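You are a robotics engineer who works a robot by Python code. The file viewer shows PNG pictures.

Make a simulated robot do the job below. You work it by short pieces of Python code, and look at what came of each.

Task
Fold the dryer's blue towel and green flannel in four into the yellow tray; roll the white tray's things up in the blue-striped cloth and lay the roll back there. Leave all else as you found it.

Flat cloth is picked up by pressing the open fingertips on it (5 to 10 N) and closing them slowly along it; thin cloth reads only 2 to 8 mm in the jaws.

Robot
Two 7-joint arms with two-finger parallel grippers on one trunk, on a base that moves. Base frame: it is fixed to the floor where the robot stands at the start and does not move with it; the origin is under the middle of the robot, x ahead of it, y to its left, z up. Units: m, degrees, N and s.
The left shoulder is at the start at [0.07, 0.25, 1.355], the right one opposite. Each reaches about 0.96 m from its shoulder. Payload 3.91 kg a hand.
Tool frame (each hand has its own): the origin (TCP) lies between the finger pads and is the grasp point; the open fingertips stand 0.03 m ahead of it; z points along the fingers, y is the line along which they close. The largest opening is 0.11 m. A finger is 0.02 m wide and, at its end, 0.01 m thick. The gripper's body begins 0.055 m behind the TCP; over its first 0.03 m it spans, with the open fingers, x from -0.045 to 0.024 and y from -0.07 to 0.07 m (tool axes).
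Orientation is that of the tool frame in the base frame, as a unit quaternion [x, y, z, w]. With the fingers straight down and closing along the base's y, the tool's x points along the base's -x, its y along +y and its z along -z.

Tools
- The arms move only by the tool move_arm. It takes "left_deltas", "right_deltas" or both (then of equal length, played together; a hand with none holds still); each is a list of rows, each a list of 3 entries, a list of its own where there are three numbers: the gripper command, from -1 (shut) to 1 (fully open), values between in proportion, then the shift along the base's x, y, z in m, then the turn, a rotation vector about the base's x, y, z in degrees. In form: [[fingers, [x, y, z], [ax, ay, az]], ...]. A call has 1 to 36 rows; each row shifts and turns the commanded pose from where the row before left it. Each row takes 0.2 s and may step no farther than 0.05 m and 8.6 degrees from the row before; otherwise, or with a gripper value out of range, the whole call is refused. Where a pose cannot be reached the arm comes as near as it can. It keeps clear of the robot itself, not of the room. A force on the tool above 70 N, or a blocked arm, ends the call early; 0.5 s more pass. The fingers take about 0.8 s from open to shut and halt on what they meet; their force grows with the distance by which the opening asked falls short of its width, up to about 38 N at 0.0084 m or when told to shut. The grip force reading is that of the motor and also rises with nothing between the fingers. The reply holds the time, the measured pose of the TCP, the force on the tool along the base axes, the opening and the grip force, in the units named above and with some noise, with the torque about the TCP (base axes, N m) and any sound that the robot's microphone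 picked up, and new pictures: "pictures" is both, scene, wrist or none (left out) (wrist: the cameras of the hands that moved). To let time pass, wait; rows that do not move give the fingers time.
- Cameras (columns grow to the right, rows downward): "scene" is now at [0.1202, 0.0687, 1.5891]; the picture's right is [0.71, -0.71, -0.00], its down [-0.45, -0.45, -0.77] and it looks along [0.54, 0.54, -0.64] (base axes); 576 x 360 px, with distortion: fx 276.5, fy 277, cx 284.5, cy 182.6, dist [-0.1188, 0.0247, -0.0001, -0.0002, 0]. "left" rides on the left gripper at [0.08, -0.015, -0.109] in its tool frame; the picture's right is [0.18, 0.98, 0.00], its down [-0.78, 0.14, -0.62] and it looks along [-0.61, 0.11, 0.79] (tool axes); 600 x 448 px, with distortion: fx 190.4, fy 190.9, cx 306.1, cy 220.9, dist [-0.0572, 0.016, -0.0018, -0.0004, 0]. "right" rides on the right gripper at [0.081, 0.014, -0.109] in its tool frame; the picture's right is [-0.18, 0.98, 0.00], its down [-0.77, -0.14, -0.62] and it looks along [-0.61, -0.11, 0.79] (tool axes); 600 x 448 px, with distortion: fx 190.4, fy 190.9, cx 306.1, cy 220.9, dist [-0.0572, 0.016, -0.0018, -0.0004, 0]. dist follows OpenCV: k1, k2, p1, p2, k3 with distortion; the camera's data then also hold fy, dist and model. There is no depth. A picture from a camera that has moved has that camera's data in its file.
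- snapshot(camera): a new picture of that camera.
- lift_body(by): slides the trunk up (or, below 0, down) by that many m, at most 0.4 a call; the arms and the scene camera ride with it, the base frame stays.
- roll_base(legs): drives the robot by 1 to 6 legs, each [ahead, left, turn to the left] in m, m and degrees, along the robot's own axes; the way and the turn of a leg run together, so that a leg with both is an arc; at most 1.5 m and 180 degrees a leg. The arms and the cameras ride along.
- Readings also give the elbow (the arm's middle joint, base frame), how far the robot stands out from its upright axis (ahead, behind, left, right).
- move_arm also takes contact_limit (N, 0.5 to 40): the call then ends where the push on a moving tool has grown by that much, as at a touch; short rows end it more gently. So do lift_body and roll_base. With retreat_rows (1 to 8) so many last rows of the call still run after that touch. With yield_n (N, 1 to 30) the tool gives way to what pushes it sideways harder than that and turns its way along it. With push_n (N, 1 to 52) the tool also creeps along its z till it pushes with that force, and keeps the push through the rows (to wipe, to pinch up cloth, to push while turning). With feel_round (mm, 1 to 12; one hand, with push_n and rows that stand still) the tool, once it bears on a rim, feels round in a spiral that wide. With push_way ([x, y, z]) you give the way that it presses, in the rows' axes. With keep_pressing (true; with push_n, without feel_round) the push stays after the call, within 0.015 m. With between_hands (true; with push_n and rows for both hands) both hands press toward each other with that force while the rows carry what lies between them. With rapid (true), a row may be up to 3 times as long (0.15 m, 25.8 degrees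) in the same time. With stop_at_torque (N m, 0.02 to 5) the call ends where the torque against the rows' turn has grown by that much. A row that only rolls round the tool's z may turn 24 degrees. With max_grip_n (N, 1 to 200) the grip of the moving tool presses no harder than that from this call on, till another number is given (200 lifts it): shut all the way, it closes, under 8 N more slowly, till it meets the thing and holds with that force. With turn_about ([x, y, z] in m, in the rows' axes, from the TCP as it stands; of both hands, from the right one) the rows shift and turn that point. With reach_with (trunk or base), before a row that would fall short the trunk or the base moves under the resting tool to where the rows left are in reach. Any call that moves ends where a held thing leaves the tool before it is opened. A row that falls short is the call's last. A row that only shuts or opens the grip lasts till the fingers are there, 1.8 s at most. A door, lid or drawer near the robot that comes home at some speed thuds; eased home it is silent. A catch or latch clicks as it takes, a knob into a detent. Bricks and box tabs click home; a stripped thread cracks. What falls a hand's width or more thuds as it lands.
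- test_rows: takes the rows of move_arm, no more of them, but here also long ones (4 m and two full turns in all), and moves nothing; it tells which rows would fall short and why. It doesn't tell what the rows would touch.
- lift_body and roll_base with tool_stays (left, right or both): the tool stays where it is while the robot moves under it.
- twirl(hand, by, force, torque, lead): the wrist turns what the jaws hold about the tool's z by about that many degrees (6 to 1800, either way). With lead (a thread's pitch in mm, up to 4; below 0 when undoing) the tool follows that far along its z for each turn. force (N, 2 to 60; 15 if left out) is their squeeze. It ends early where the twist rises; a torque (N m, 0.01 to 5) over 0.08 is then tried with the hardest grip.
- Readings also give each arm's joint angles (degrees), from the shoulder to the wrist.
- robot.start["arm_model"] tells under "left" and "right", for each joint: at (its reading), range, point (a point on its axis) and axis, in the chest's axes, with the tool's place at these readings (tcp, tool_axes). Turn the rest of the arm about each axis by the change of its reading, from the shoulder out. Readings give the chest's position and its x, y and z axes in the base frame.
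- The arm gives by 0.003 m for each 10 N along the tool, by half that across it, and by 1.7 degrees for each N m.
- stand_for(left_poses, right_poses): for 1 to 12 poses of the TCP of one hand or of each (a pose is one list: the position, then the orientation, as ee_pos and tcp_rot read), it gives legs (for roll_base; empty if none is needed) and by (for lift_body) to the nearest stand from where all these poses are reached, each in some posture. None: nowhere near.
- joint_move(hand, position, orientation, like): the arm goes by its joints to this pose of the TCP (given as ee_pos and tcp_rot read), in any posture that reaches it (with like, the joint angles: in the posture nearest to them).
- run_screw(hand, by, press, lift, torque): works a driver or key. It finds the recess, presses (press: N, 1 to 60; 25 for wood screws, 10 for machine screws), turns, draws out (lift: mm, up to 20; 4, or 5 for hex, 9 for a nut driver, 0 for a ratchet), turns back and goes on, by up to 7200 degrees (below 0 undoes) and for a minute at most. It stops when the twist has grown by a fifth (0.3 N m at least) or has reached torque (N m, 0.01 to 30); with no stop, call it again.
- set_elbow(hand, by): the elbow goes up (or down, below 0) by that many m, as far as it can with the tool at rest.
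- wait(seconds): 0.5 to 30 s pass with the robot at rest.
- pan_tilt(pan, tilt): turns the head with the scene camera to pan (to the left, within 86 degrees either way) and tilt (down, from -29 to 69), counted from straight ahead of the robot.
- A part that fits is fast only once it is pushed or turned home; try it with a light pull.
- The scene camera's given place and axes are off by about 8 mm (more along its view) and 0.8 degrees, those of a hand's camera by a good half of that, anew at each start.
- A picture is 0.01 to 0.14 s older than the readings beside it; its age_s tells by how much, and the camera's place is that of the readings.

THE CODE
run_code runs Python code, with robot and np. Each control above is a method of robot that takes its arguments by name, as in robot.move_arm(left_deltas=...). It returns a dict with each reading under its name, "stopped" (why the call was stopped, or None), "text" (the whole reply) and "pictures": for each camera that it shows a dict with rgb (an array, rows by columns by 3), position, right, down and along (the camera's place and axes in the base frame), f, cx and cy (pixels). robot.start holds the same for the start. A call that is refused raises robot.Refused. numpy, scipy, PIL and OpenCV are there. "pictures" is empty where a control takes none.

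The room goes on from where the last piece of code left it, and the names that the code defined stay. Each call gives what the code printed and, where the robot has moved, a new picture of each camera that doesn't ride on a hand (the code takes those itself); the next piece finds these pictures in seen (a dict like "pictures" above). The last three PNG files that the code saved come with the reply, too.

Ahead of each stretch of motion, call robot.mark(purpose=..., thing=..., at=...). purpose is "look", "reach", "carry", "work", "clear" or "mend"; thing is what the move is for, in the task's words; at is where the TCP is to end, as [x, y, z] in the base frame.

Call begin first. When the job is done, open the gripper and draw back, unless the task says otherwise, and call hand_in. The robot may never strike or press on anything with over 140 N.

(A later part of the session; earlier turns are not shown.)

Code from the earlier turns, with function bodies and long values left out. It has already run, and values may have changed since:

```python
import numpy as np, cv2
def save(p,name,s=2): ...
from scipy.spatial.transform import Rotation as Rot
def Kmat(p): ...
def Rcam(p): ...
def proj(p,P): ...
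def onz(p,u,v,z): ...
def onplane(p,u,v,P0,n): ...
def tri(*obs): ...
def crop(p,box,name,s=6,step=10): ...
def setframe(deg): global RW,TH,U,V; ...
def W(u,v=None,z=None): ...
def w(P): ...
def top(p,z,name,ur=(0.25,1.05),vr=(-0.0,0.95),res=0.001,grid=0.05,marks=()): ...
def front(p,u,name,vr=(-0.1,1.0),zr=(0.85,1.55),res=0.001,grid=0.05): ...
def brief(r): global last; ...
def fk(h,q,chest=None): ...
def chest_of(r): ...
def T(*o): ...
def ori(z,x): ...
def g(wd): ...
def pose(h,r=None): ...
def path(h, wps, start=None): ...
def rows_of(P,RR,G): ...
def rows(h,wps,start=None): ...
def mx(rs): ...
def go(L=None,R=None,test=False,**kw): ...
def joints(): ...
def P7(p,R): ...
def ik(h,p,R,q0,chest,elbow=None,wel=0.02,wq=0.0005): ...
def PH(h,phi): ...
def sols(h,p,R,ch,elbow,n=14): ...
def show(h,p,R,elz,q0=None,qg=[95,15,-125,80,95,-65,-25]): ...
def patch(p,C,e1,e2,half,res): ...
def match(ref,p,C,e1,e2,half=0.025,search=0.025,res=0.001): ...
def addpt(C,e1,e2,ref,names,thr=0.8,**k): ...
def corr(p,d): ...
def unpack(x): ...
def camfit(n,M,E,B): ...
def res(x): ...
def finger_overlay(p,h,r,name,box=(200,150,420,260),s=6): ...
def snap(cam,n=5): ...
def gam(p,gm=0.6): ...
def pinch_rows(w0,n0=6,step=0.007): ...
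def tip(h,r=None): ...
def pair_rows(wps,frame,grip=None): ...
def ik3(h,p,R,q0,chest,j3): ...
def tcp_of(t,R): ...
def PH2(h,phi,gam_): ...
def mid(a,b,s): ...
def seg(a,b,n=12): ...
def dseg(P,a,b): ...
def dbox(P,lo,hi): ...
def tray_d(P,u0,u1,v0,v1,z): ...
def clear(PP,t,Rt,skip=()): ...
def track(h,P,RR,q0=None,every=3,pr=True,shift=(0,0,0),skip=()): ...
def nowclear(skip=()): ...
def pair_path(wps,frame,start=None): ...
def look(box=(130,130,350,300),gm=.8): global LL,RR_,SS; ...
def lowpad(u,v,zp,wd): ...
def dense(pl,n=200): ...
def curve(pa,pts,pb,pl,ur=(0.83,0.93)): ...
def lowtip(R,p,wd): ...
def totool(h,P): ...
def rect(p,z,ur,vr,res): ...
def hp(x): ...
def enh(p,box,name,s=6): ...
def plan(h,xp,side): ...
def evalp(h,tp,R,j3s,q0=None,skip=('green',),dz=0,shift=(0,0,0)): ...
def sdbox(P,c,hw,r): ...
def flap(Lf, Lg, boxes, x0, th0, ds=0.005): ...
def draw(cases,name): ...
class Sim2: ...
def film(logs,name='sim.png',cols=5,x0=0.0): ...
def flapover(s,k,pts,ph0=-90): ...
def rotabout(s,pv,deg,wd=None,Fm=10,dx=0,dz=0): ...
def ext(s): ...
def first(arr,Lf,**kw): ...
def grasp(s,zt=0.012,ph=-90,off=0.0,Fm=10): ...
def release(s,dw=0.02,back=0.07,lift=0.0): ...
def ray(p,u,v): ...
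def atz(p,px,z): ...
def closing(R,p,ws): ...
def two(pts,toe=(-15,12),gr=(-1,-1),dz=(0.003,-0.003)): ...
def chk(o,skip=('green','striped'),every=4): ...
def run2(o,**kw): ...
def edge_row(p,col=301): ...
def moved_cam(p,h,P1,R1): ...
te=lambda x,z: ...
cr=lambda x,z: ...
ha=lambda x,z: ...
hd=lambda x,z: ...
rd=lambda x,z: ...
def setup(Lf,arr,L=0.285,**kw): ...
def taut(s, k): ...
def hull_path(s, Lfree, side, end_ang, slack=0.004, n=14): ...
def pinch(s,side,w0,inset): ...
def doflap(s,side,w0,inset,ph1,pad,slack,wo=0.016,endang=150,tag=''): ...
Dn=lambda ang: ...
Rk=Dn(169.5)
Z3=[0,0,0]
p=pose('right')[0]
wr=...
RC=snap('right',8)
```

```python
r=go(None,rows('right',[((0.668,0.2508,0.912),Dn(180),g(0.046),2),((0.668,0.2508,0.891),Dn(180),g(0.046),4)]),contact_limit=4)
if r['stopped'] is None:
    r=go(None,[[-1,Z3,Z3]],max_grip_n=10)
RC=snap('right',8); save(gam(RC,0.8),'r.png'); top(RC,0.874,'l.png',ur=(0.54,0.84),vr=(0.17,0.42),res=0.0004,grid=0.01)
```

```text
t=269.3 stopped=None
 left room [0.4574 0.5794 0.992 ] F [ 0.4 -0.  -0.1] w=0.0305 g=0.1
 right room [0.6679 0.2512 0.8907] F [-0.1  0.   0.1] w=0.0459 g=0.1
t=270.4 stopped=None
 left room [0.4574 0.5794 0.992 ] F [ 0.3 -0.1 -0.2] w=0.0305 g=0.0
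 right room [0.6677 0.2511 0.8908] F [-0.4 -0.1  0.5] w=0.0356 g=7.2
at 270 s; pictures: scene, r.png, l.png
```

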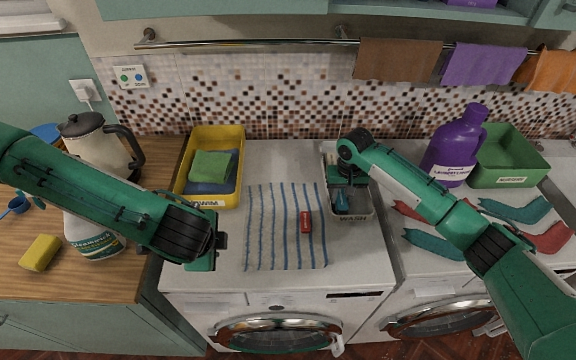

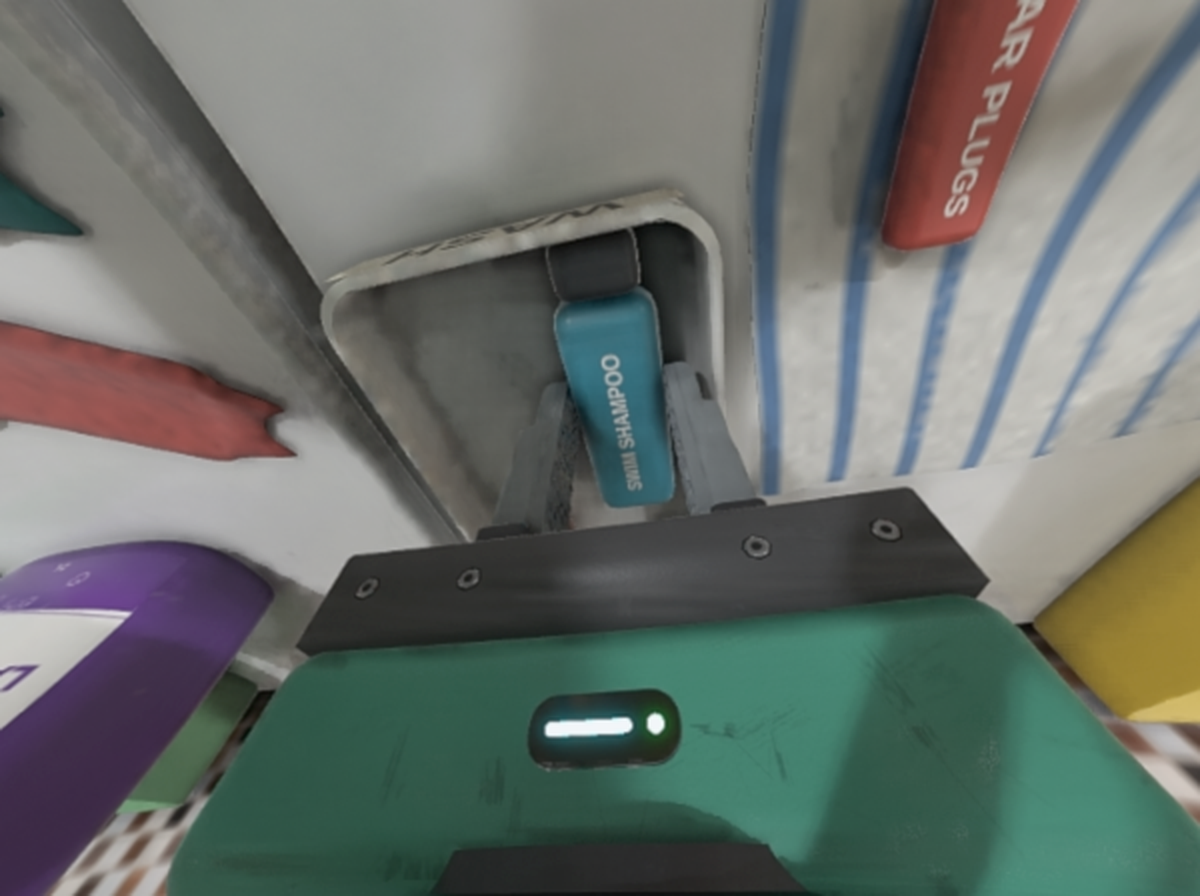

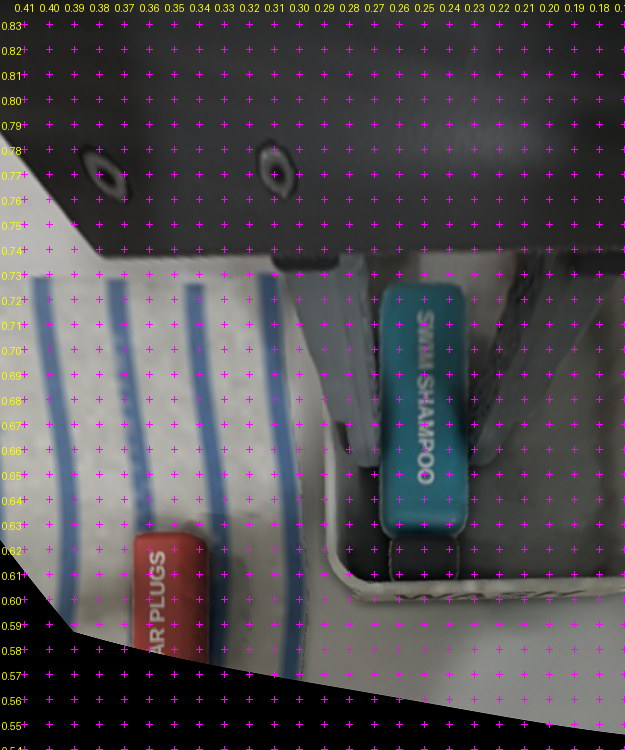

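```python
robot.mark(purpose='carry',thing='swim shampoo',at=list(W(0.611,0.44,0.892)))
wr=[((0.671,0.251,0.935),Dn(180),-1,4),((0.645,0.33,0.95),Dn(215),-1,6),((0.613,0.43,0.93),Dn(264),-1,8),((0.611,0.441,0.903),Dn(270),-1,4)]
track('right',*path('right',wr)[:2],skip=('green','striped'),every=6)
r=go(None,rows('right',wr)); joints()
RC=snap('right',8); save(gam(RC,0.8),'r.png'); top(RC,0.872,'l.png',ur=(0.48,0.76),vr=(0.28,0.56),res=0.0004,grid=0.01)
print(last.get('text','')[:900] if isinstance(last,dict) else '')
```

```text
right 6 [ 55  26 -58  83  57 -99  33] 0.000 el [0.4  0.02 1.08] [(0.116, 'body', 'white'), (0.137, 'neck', 'white')]
right 12 [ 58  19 -65  86  59 -99   9] 0.000 el [0.42 0.06 1.09] [(0.121, 'body', 'white'), (0.148, 'cam', 'white')]
right 18 [ 60  13 -73  83  60 -95 -20] 0.000 el [0.43 0.11 1.1 ] [(0.11, 'body', 'yellow'), (0.135, 'body', 'dryer')]
right 22 [ 59  11 -75  80  59 -92 -26] 0.000 el [0.43 0.12 1.09] [(0.083, 'body', 'yellow'), (0.108, 'body', 'dryer')]
  worst (0.078, 'body', 'white')
t=275.6 stopped=None
 left room [0.4575 0.58   0.9919] F [ 0.2 -0.1  0. ] w=0.0305 g=0.1
 right room [0.611  0.4418 0.9038] F [-0.1 -0.1 -0.5] w=0.0356 g=6.7
left [99.7, 37.3, -125.5, 137.1, 46.4, -71.8, 22.0] elbow [0.4207 0.9077 1.331 ]
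right [59.0, 11.7, -74.3, 81.3, 58.7, -93.1, -25.8] elbow [0.4295 0.1161 1.0871]
chest [0.0265 0.4332 1.2863]
t: 275.6
left_ee_pos: [0.2315, 0.7015, 0.9919]
left_tcp_rot: [0.559, 0.8, 0.178, 0.126]
left_wrist_force: [0.2, 0.0, 0.0]
left_wrist_torque: [-0.01, 0.03, 0.01]
left_grip_width: 0.0305
left_grasp_force: 0.1
left_joint angles: [99.7, 37.3, -125.5, 137.1, 46.4, -71.8, 22.0]
left_elbow: [0.0849, 0.9969, 1.331]
right_ee_pos: [0.4231, 0.6241, 0.9038]
right_tcp_rot: [0.818, -0.575, -0.002, 0.002]
right_wrist_force: [-0.1, -0.1, -0.5]
right_wrist_torque: [-0.01, 0.0, -0.02]
right_grip_width: 0.0356
right_grasp_force: 6.7
right_joint angles: [59.0, 11.7, -74.3, 81.3, 58.7, -93.1, -25.8]
right_elbow: [0.3639, 0.256, 1.0871]
right joints allow a turn about the tool's z of: [230.0, -150.0]
trunk travel left (down, up): [-0.721, 0.219]
robot x, y, heading: [-0.1279, 0.4124, 19.5]
stands out: [0.65, 0.29, 0.56, 0.39]
chest position: [-0.1233, 0.4161, 1.2863]
chest axes: [[0.943, 0.3327, -0.0041], [-0
at 276 s; pictures: scene, r.png, l.png
```

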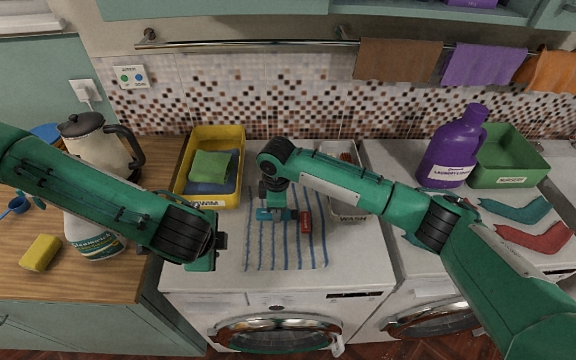

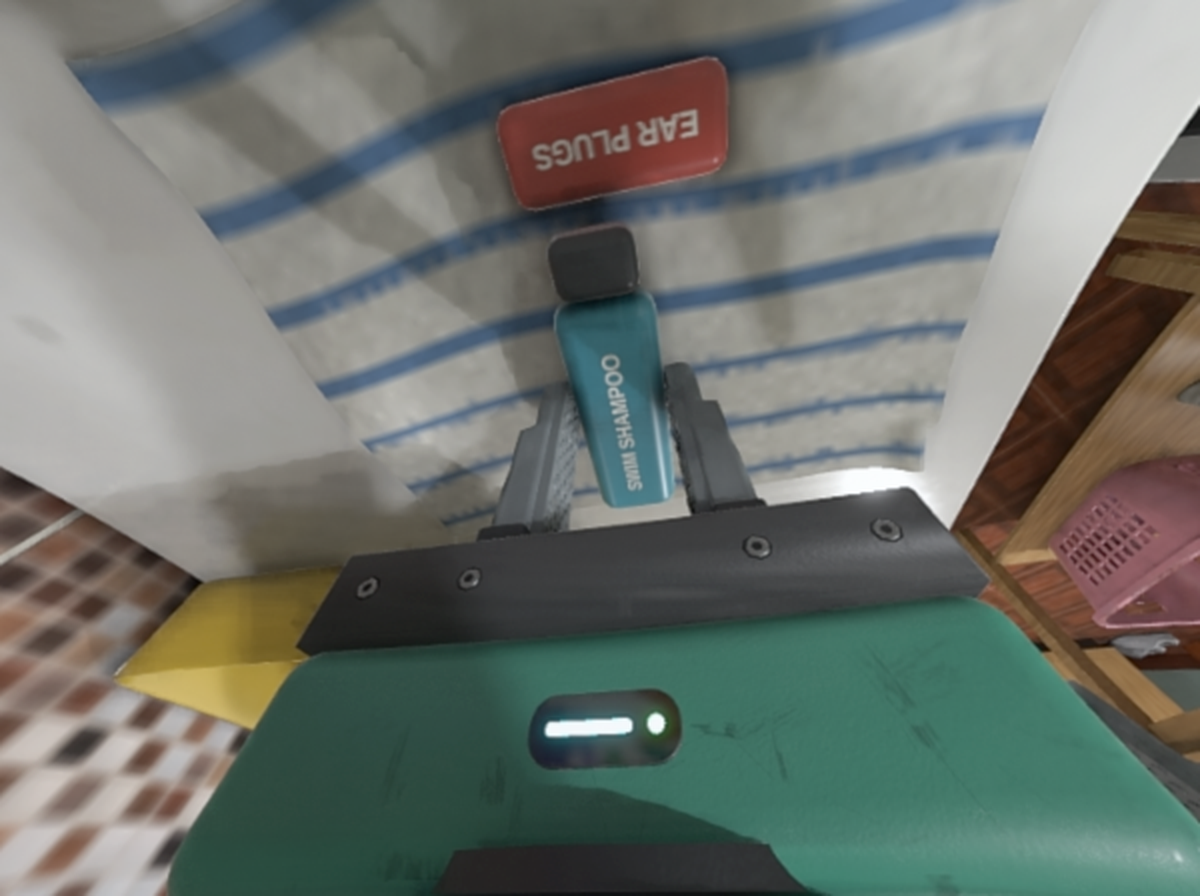

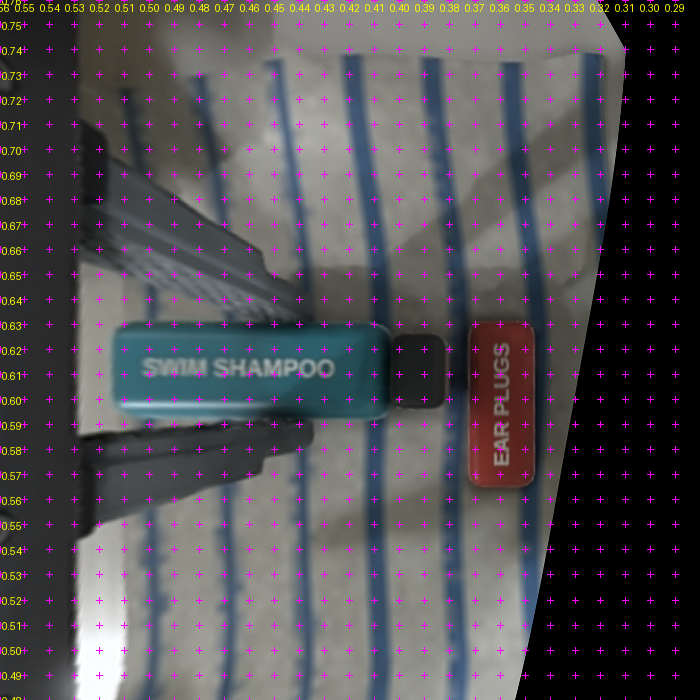

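```python
r=go(None,rows('right',[((0.6135,0.4378,0.898),Dn(270),-1,2),((0.6135,0.4378,0.888),Dn(270),-1,3)]),contact_limit=2)
p=pose('right')[0]
robot.mark(purpose='reach',thing='hair rinse',at=list(W(0.805,0.258,0.892)))
def Dt(ang,tilt):  # fingers leaning forward by tilt about the tool's closing axis
    return Dn(ang)*Rot.from_rotvec([0,-np.radians(tilt),0])
Rc=Dt(181,8); print(w(Rc.apply((0,0,1))))
wr=[(p+[0,0,0.001],Dn(270),g(0.046),2),(p+[0,0,0.035],Dn(270),g(0.046),3),((0.70,0.35,0.95),Dt(228,4),g(0.044),7),(tcp_of((0.808,0.258,0.897),Rc),Rc,g(0.043),9)]
track('right',*path('right',wr)[:2],skip=('green','striped'),every=6)
r=go(None,rows('right',wr)); joints()
RC=snap('right',8); save(gam(RC,0.8),'r.png'); top(RC,0.874,'l.png',ur=(0.68,0.92),vr=(0.15,0.33),res=0.0003,grid=0.01)
```

```text
t=277.1 stopped=None
 left room [0.4574 0.5799 0.992 ] F [ 0.4 -0.1 -0.1] w=0.0305 g=0.1
 right room [0.6138 0.4374 0.8879] F [-0.3  0.1  0. ] w=0.0356 g=6.4
[ 0.1392  0.0024 -0.9903]
right 6 [ 60  12 -72  82  59 -95 -21] 0.000 el [0.43 0.11 1.09] [(0.106, 'body', 'yellow'), (0.133, 'body', 'dryer')]
right 12 [ 61  17 -63  74  58 -93   0] 0.000 el [0.43 0.08 1.1 ] [(0.121, 'body', 'white'), (0.141, 'cam', 'white')]
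right 18 [ 62  16 -59  61  53 -88  18] 0.000 el [0.44 0.08 1.11] [(0.111, 'body', 'white'), (0.123, 'fore', 'rail')]
right 21 [ 63  14 -57  51  50 -84  27] 0.000 el [0.44 0.1  1.12] [(0.096, 'body', 'white'), (0.113, 'fore', 'rail')]
  worst (0.081, 'body', 'yellow')
t=281.9 stopped=None
 left room [0.4574 0.5796 0.992 ] F [ 0.3 -0.  -0.2] w=0.0305 g=0.1
 right room [0.8036 0.2572 0.9269] F [-0.4  0.   0.2] w=0.0427 g=0.1
left [99.7, 37.3, -125.5, 137.2, 46.4, -71.9, 22.0] elbow [0.4207 0.9077 1.331 ]
right [62.9, 14.7, -57.5, 52.5, 50.2, -85.0, 28.4] elbow [0.4412 0.0928 1.1179]
chest [0.0269 0.4328 1.2864]
at 282 s; pictures: scene, r.png, l.png
```

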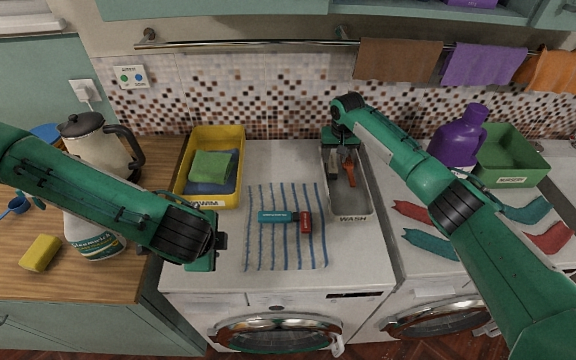

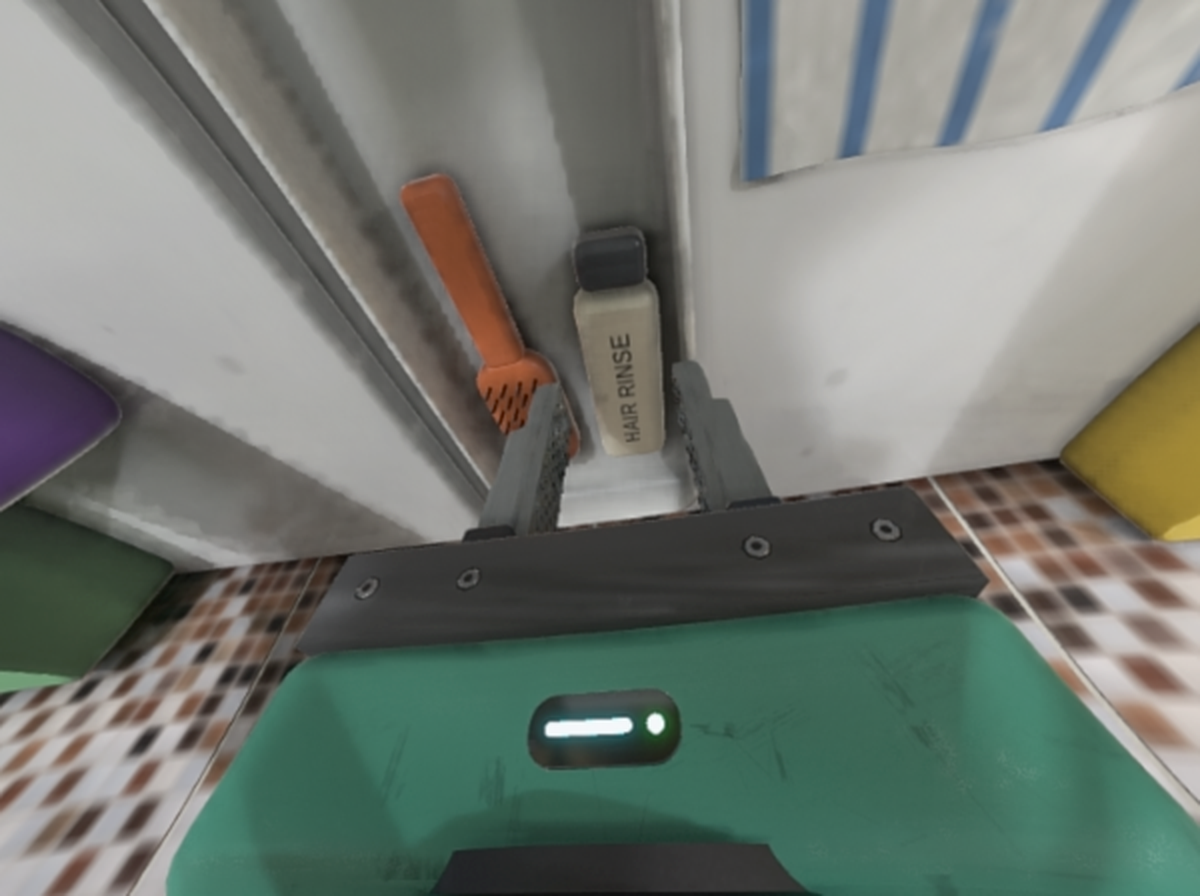

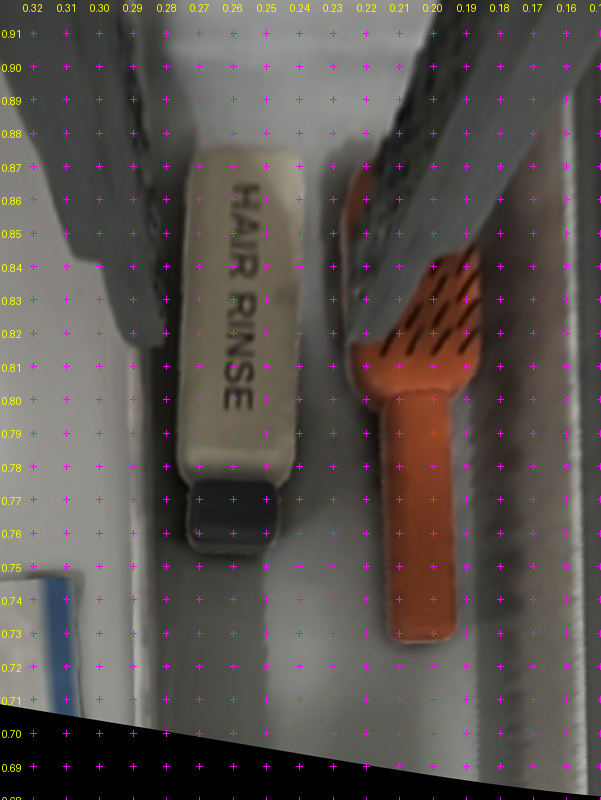

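```python
Rc=Dt(178,8)
wr=[(tcp_of((0.795,0.255,0.886),Rc),Rc,g(0.040),3),(tcp_of((0.795,0.2548,0.877),Rc),Rc,g(0.040),2),(tcp_of((0.795,0.252,0.862),Rc),Rc,g(0.040),4)]
r=go(None,rows('right',wr),contact_limit=3.5); print(tip('right'))
RC=snap('right',8); save(gam(RC,0.8),'r.png'); top(RC,0.874,'l.png',ur=(0.68,0.92),vr=(0.15,0.33),res=0.0003,grid=0.01)
```

```text
t=284.0 stopped=stopped in row 8 (right hand): the force on the tool changed by as much as was asked; the commanded pose now lies on the row's line, as far along as the tool got
 left room [0.4575 0.5796 0.9919] F [ 0.2  0.  -0.1] w=0.0305 g=0.0
 right room [0.7917 0.255  0.9032] F [0.1 0.2 0.9] w=0.0397 g=0.0
[0.7957 0.255  0.8735]
at 284 s; pictures: scene, r.png, l.png
```

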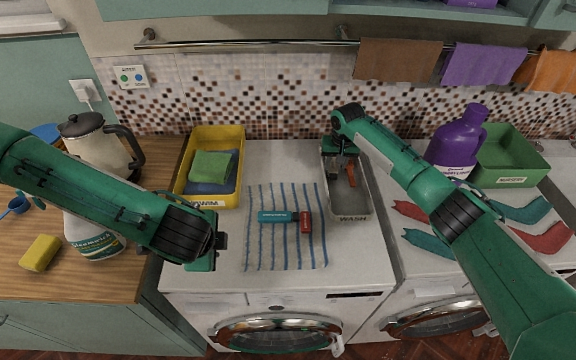

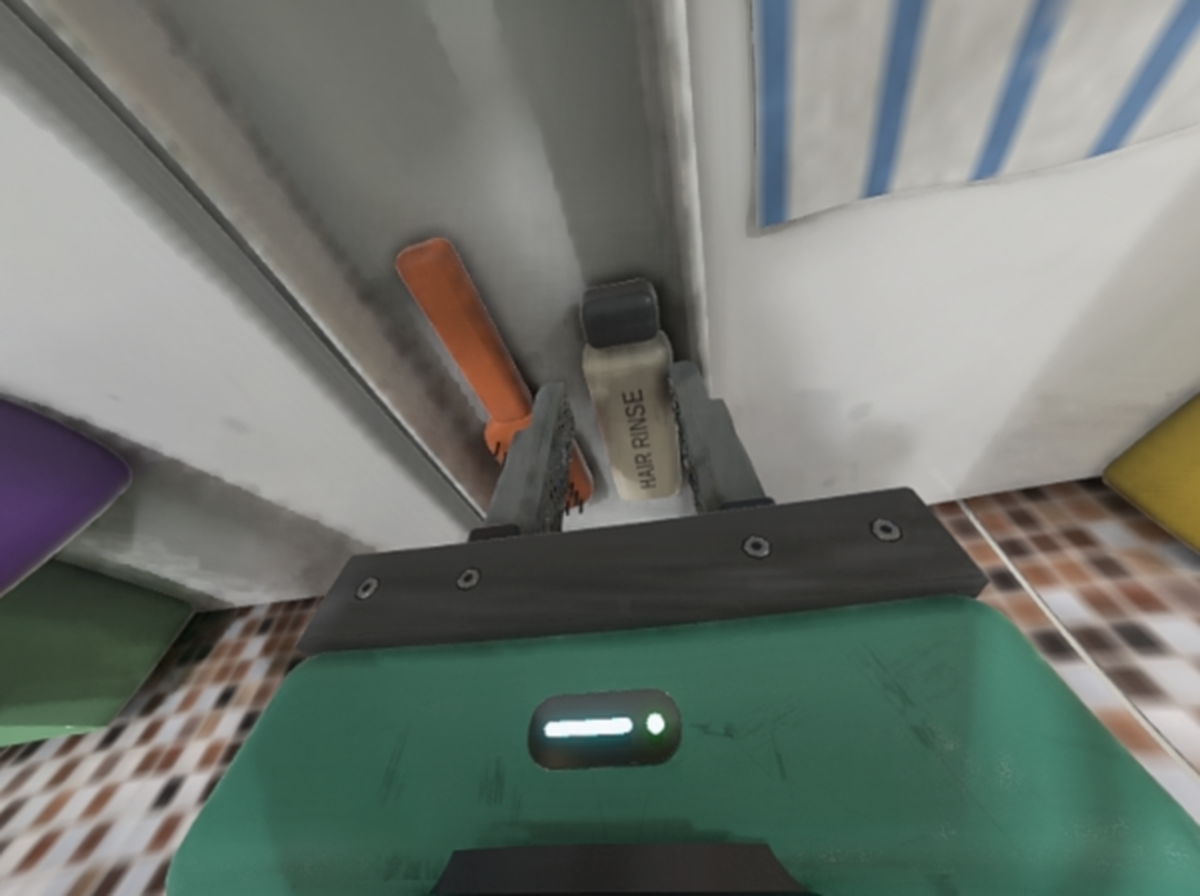

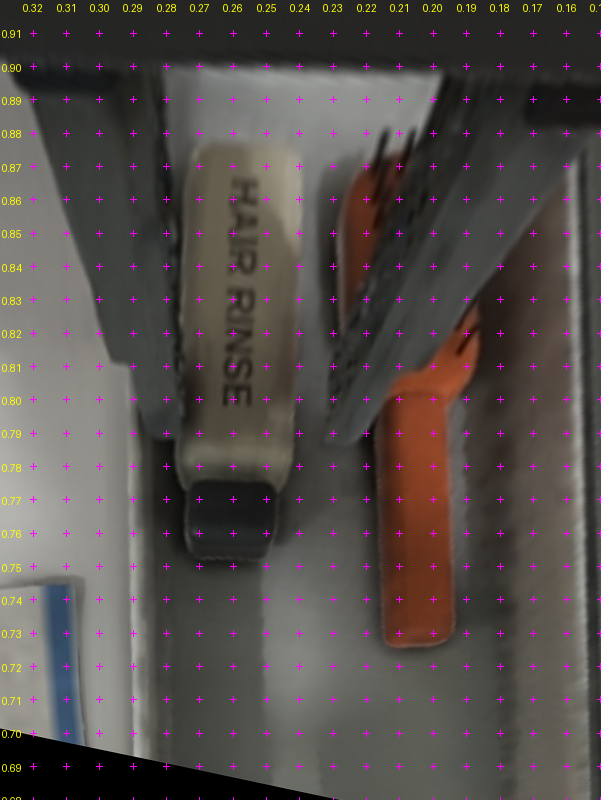

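```python
wr=[(tcp_of((0.7955,0.2505,0.8728),Rc),Rc,g(0.040),3),(tcp_of((0.7955,0.2515,0.8755),Rc),Rc,g(0.040),1),(tcp_of((0.7955,0.2555,0.8755),Rc),Rc,g(0.040),2),(tcp_of((0.7955,0.2552,0.863),Rc),Rc,g(0.040),4)]
r=go(None,rows('right',wr),contact_limit=5); print(tip('right'))
RC=snap('right',8); save(gam(RC,0.8),'r.png'); top(RC,0.874,'l.png',ur=(0.68,0.92),vr=(0.15,0.33),res=0.0003,grid=0.01)
```

```text
t=286.5 stopped=stopped in row 10 (right hand): the force on the tool changed by as much as was asked; the commanded pose now lies on the row's line, as far along as the tool got
 left room [0.4575 0.5795 0.992 ] F [ 0.4  0.1 -0.1] w=0.0305 g=0.0
 right room [0.7913 0.2559 0.9033] F [ 0.5 -0.7  1.4] w=0.0397 g=0.0
[0.7956 0.2558 0.8736]
at 287 s; pictures: scene, r.png, l.png
```

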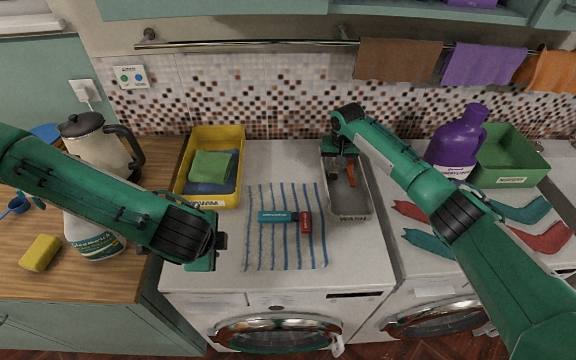

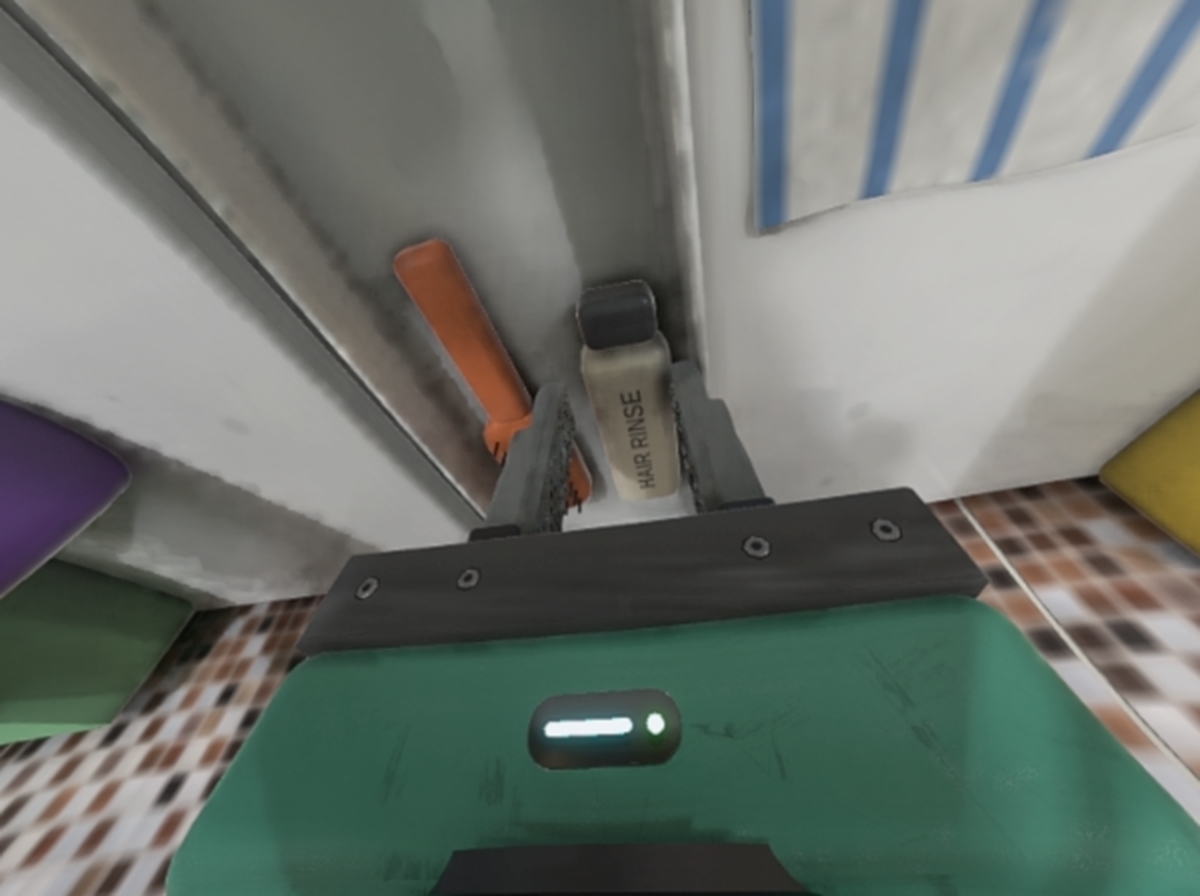

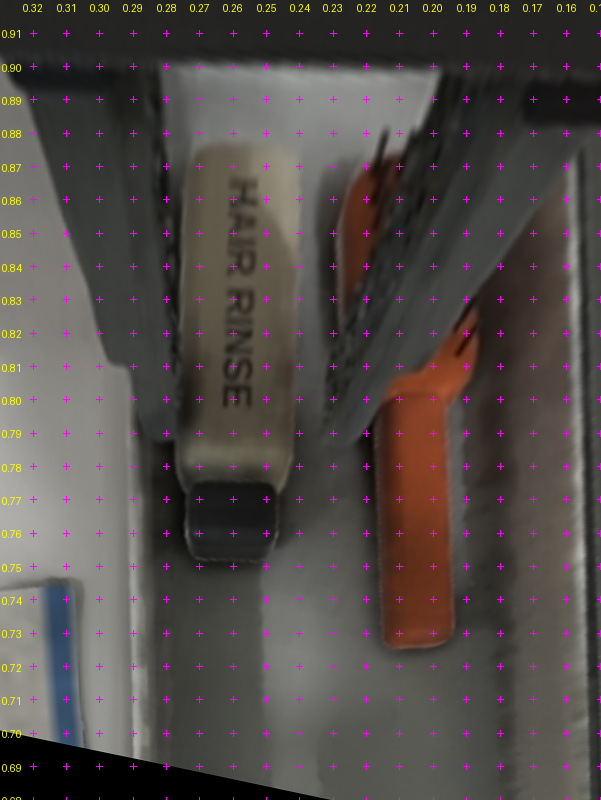

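```python
print(last['right_wrist_torque'], w(last['right_wrist_torque']))
robot.mark(purpose='mend',thing='hair rinse',at=list(W(0.7955,0.245,0.90)))
wr=[(tcp_of((0.7955,0.250,0.8745),Rc),Rc,g(0.040),2),(tcp_of((0.7955,0.2495,0.866),Rc),Rc,g(0.040),4)]
r=go(None,rows('right',wr),contact_limit=2.5); print(tip('right'), w(last['right_wrist_torque']))
RC=snap('right',8); save(gam(RC,0.8),'r.png'); top(RC,0.874,'l.png',ur=(0.68,0.92),vr=(0.15,0.33),res=0.0003,grid=0.01)
```

```text
[0.01, -0.04, -0.03] [-0.0043 -0.041  -0.03  ]
t=288.1 stopped=stopped in row 5 (right hand): the force on the tool changed by as much as was asked; the commanded pose now lies on the row's line, as far along as the tool got
 left room [0.4575 0.5796 0.9919] F [ 0.3  0.1 -0.1] w=0.0305 g=0.1
 right room [0.7909 0.2495 0.903 ] F [-0.6  0.6  0.5] w=0.0397 g=0.1
[0.7952 0.2494 0.8733] [-0.0274 -0.0752 -0.02  ]
at 288 s; pictures: scene, r.png, l.png
```

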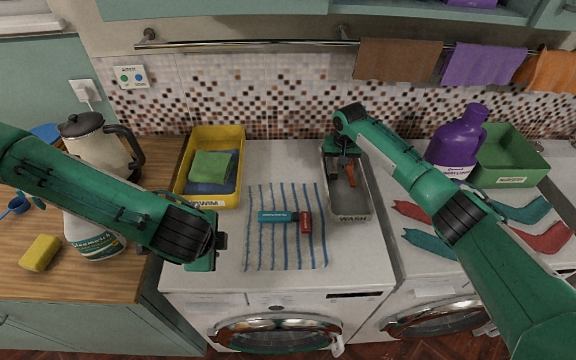

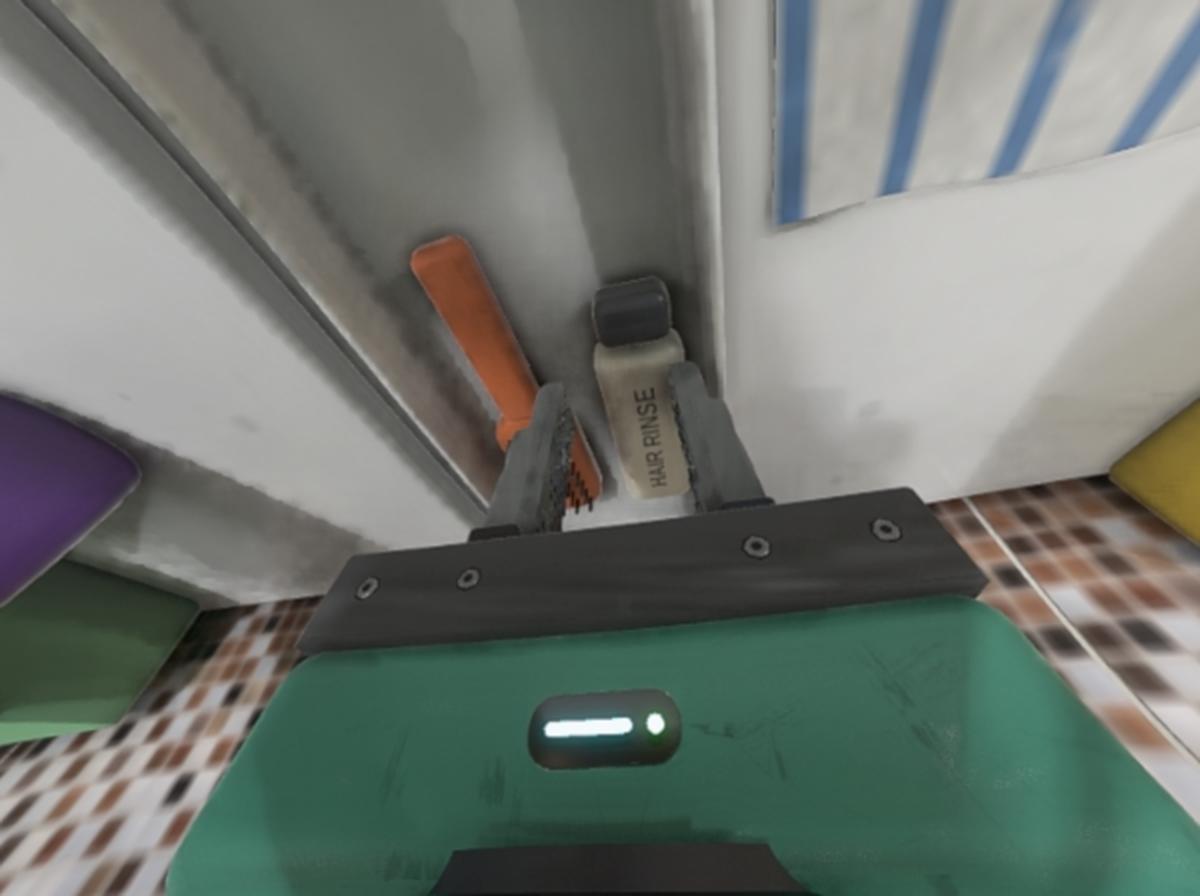

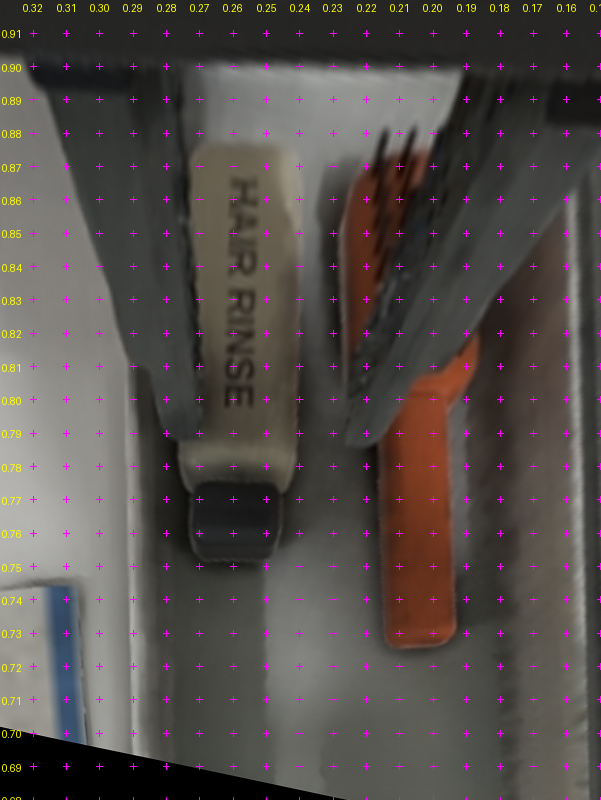

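```python
wr=[(tcp_of((0.793,0.2495,0.8765),Rc),Rc,g(0.040),1),(tcp_of((0.786,0.2505,0.8765),Rc),Rc,g(0.040),2),(tcp_of((0.786,0.2505,0.866),Rc),Rc,g(0.040),4)]
r=go(None,rows('right',wr),contact_limit=2.5); print(tip('right'), w(last['right_wrist_torque']))
RC=snap('right',8); save(gam(RC,0.8),'r.png'); top(RC,0.874,'l.png',ur=(0.68,0.92),vr=(0.15,0.33),res=0.0003,grid=0.01)
```

```text
t=290.1 stopped=stopped in row 7 (right hand): the force on the tool changed by as much as was asked; the commanded pose now lies on the row's line, as far along as the tool got
 left room [0.4575 0.5795 0.9919] F [ 0.2 -0.1  0. ] w=0.0305 g=0.1
 right room [0.782  0.2511 0.9029] F [-0.4  0.   0.4] w=0.0397 g=0.0
[0.786  0.251  0.8732] [-0.0197 -0.0248 -0.01  ]
at 290 s; pictures: scene, r.png, l.png
```

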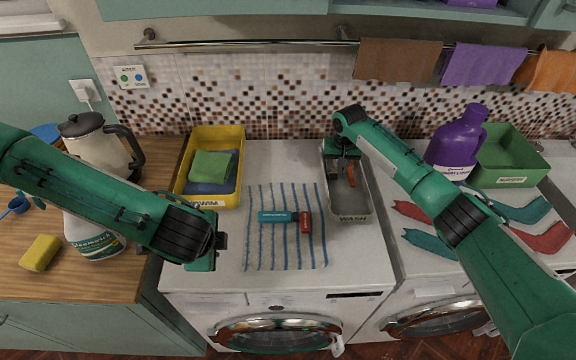

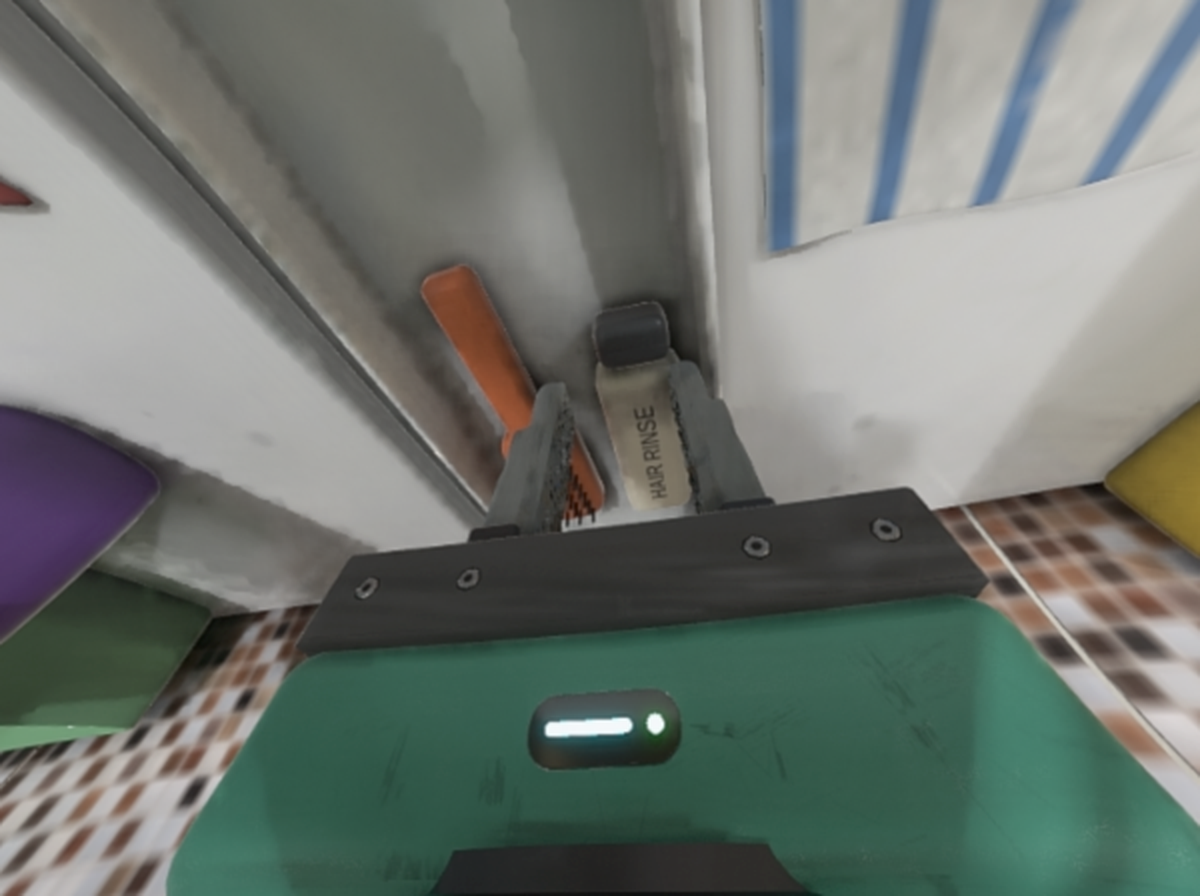

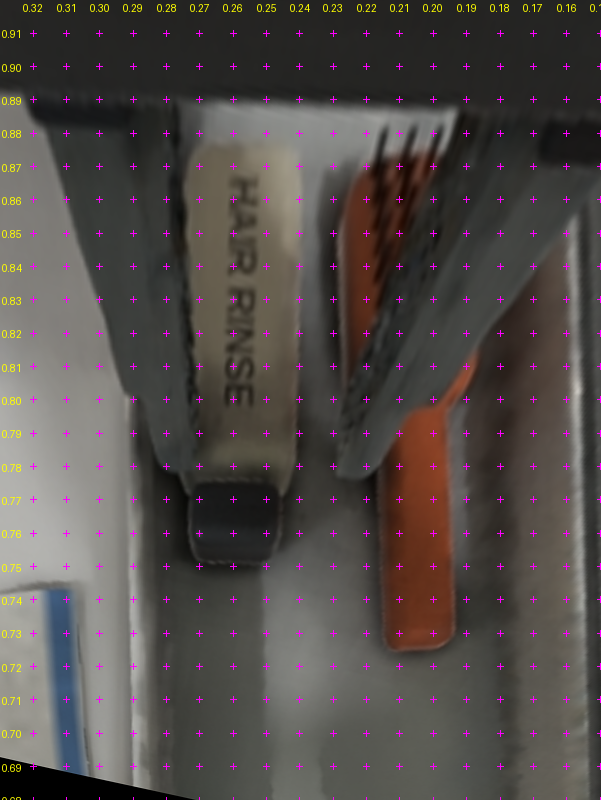

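```python
gg=g(0.040); dv=list(W(0,-0.002,0))
r=go(None,[[gg,Z3,Z3],[gg,Z3,Z3],[gg,dv,Z3],[gg,dv,Z3],[gg,dv,Z3],[gg,Z3,Z3]],push_n=3); print(tip('right'))
RC=snap('right',8); save(gam(RC,0.8),'r.png'); top(RC,0.874,'l.png',ur=(0.68,0.92),vr=(0.15,0.33),res=0.0003,grid=0.01)
```

```text
t=291.4 stopped=None
 left room [0.4573 0.5799 0.992 ] F [-0.  -0.1 -0.2] w=0.0305 g=0.0
 right room [0.782  0.2457 0.9028] F [-0.4  1.8  2.3] w=0.0400 g=0.5
[0.786  0.2456 0.8731]
at 291 s; pictures: scene, r.png, l.png
```

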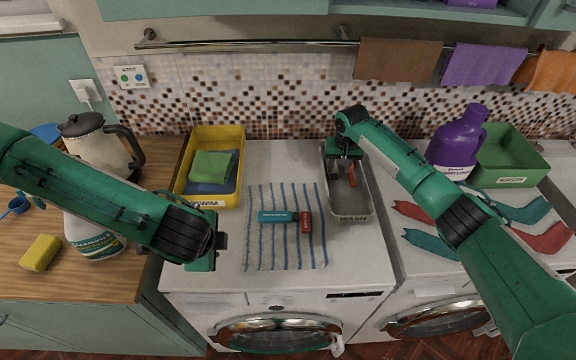

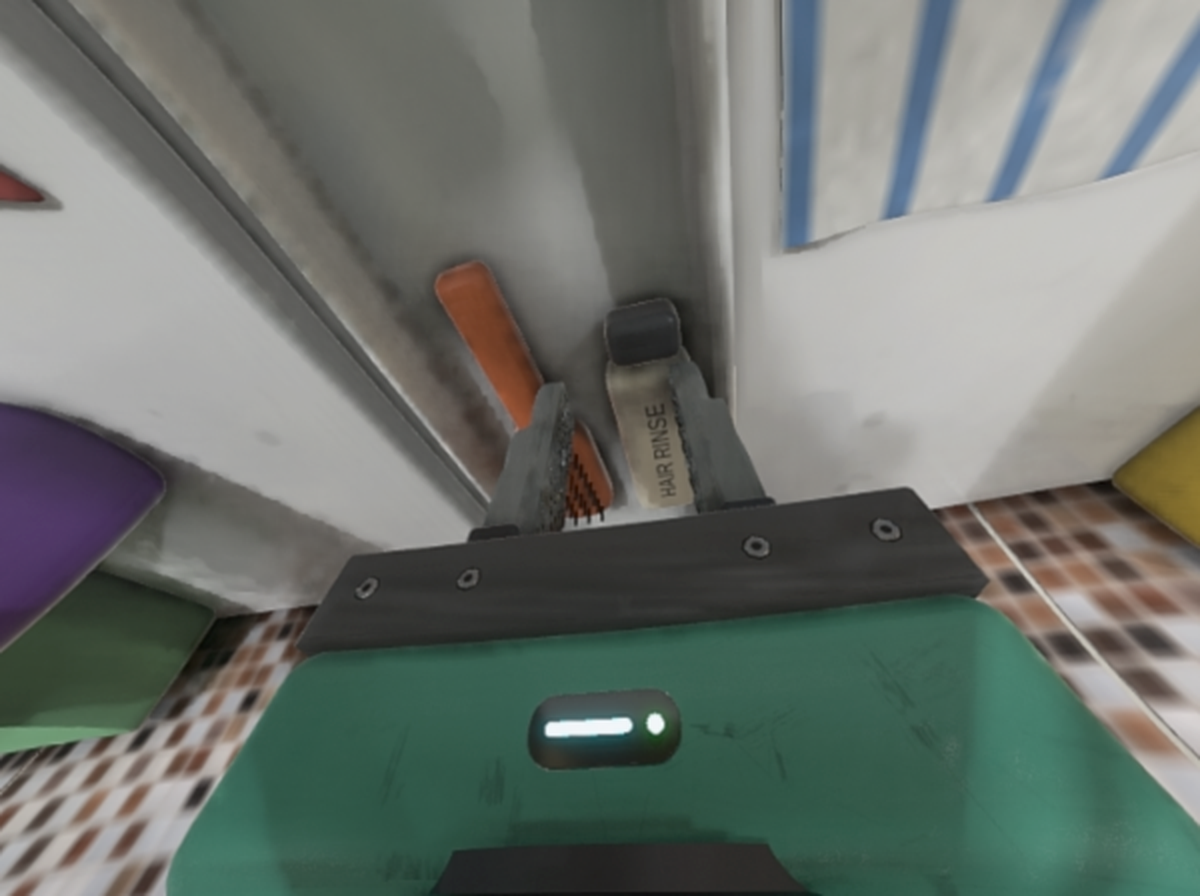

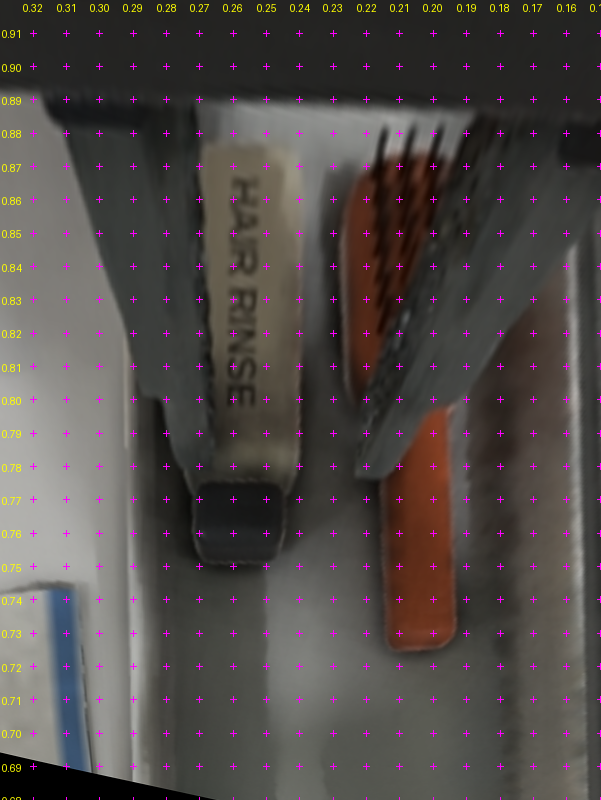

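```python
robot.mark(purpose='reach',thing='hair rinse',at=list(W(0.786,0.2575,0.892)))
wr=[(tcp_of((0.786,0.247,0.8765),Rc),Rc,g(0.040),2),(tcp_of((0.786,0.2578,0.8762),Rc),Rc,g(0.040),3),(tcp_of((0.786,0.2578,0.8755),Rc),Rc,g(0.040),1),(tcp_of((0.786,0.2575,0.868),Rc),Rc,g(0.040),3),(tcp_of((0.786,0.254,0.8615),Rc),Rc,g(0.040),3)]
r=go(None,rows('right',wr),contact_limit=5); print(tip('right'), w(last['right_wrist_torque']))
RC=snap('right',8); save(gam(RC,0.8),'r.png'); top(RC,0.874,'l.png',ur=(0.68,0.92),vr=(0.15,0.33),res=0.0003,grid=0.01)
```

```text
t=293.6 stopped=stopped in row 9 (right hand): the force on the tool changed by as much as was asked; the commanded pose now lies on the row's line, as far along as the tool got
 left room [0.4575 0.5795 0.992 ] F [0.2 0.2 0. ] w=0.0305 g=0.1
 right room [0.7819 0.2572 0.9026] F [-0.  -0.3 -0.3] w=0.0397 g=0.0
[0.7861 0.2569 0.8729] [-0.0581 -0.0427 -0.03  ]
at 294 s; pictures: scene, r.png, l.png
```

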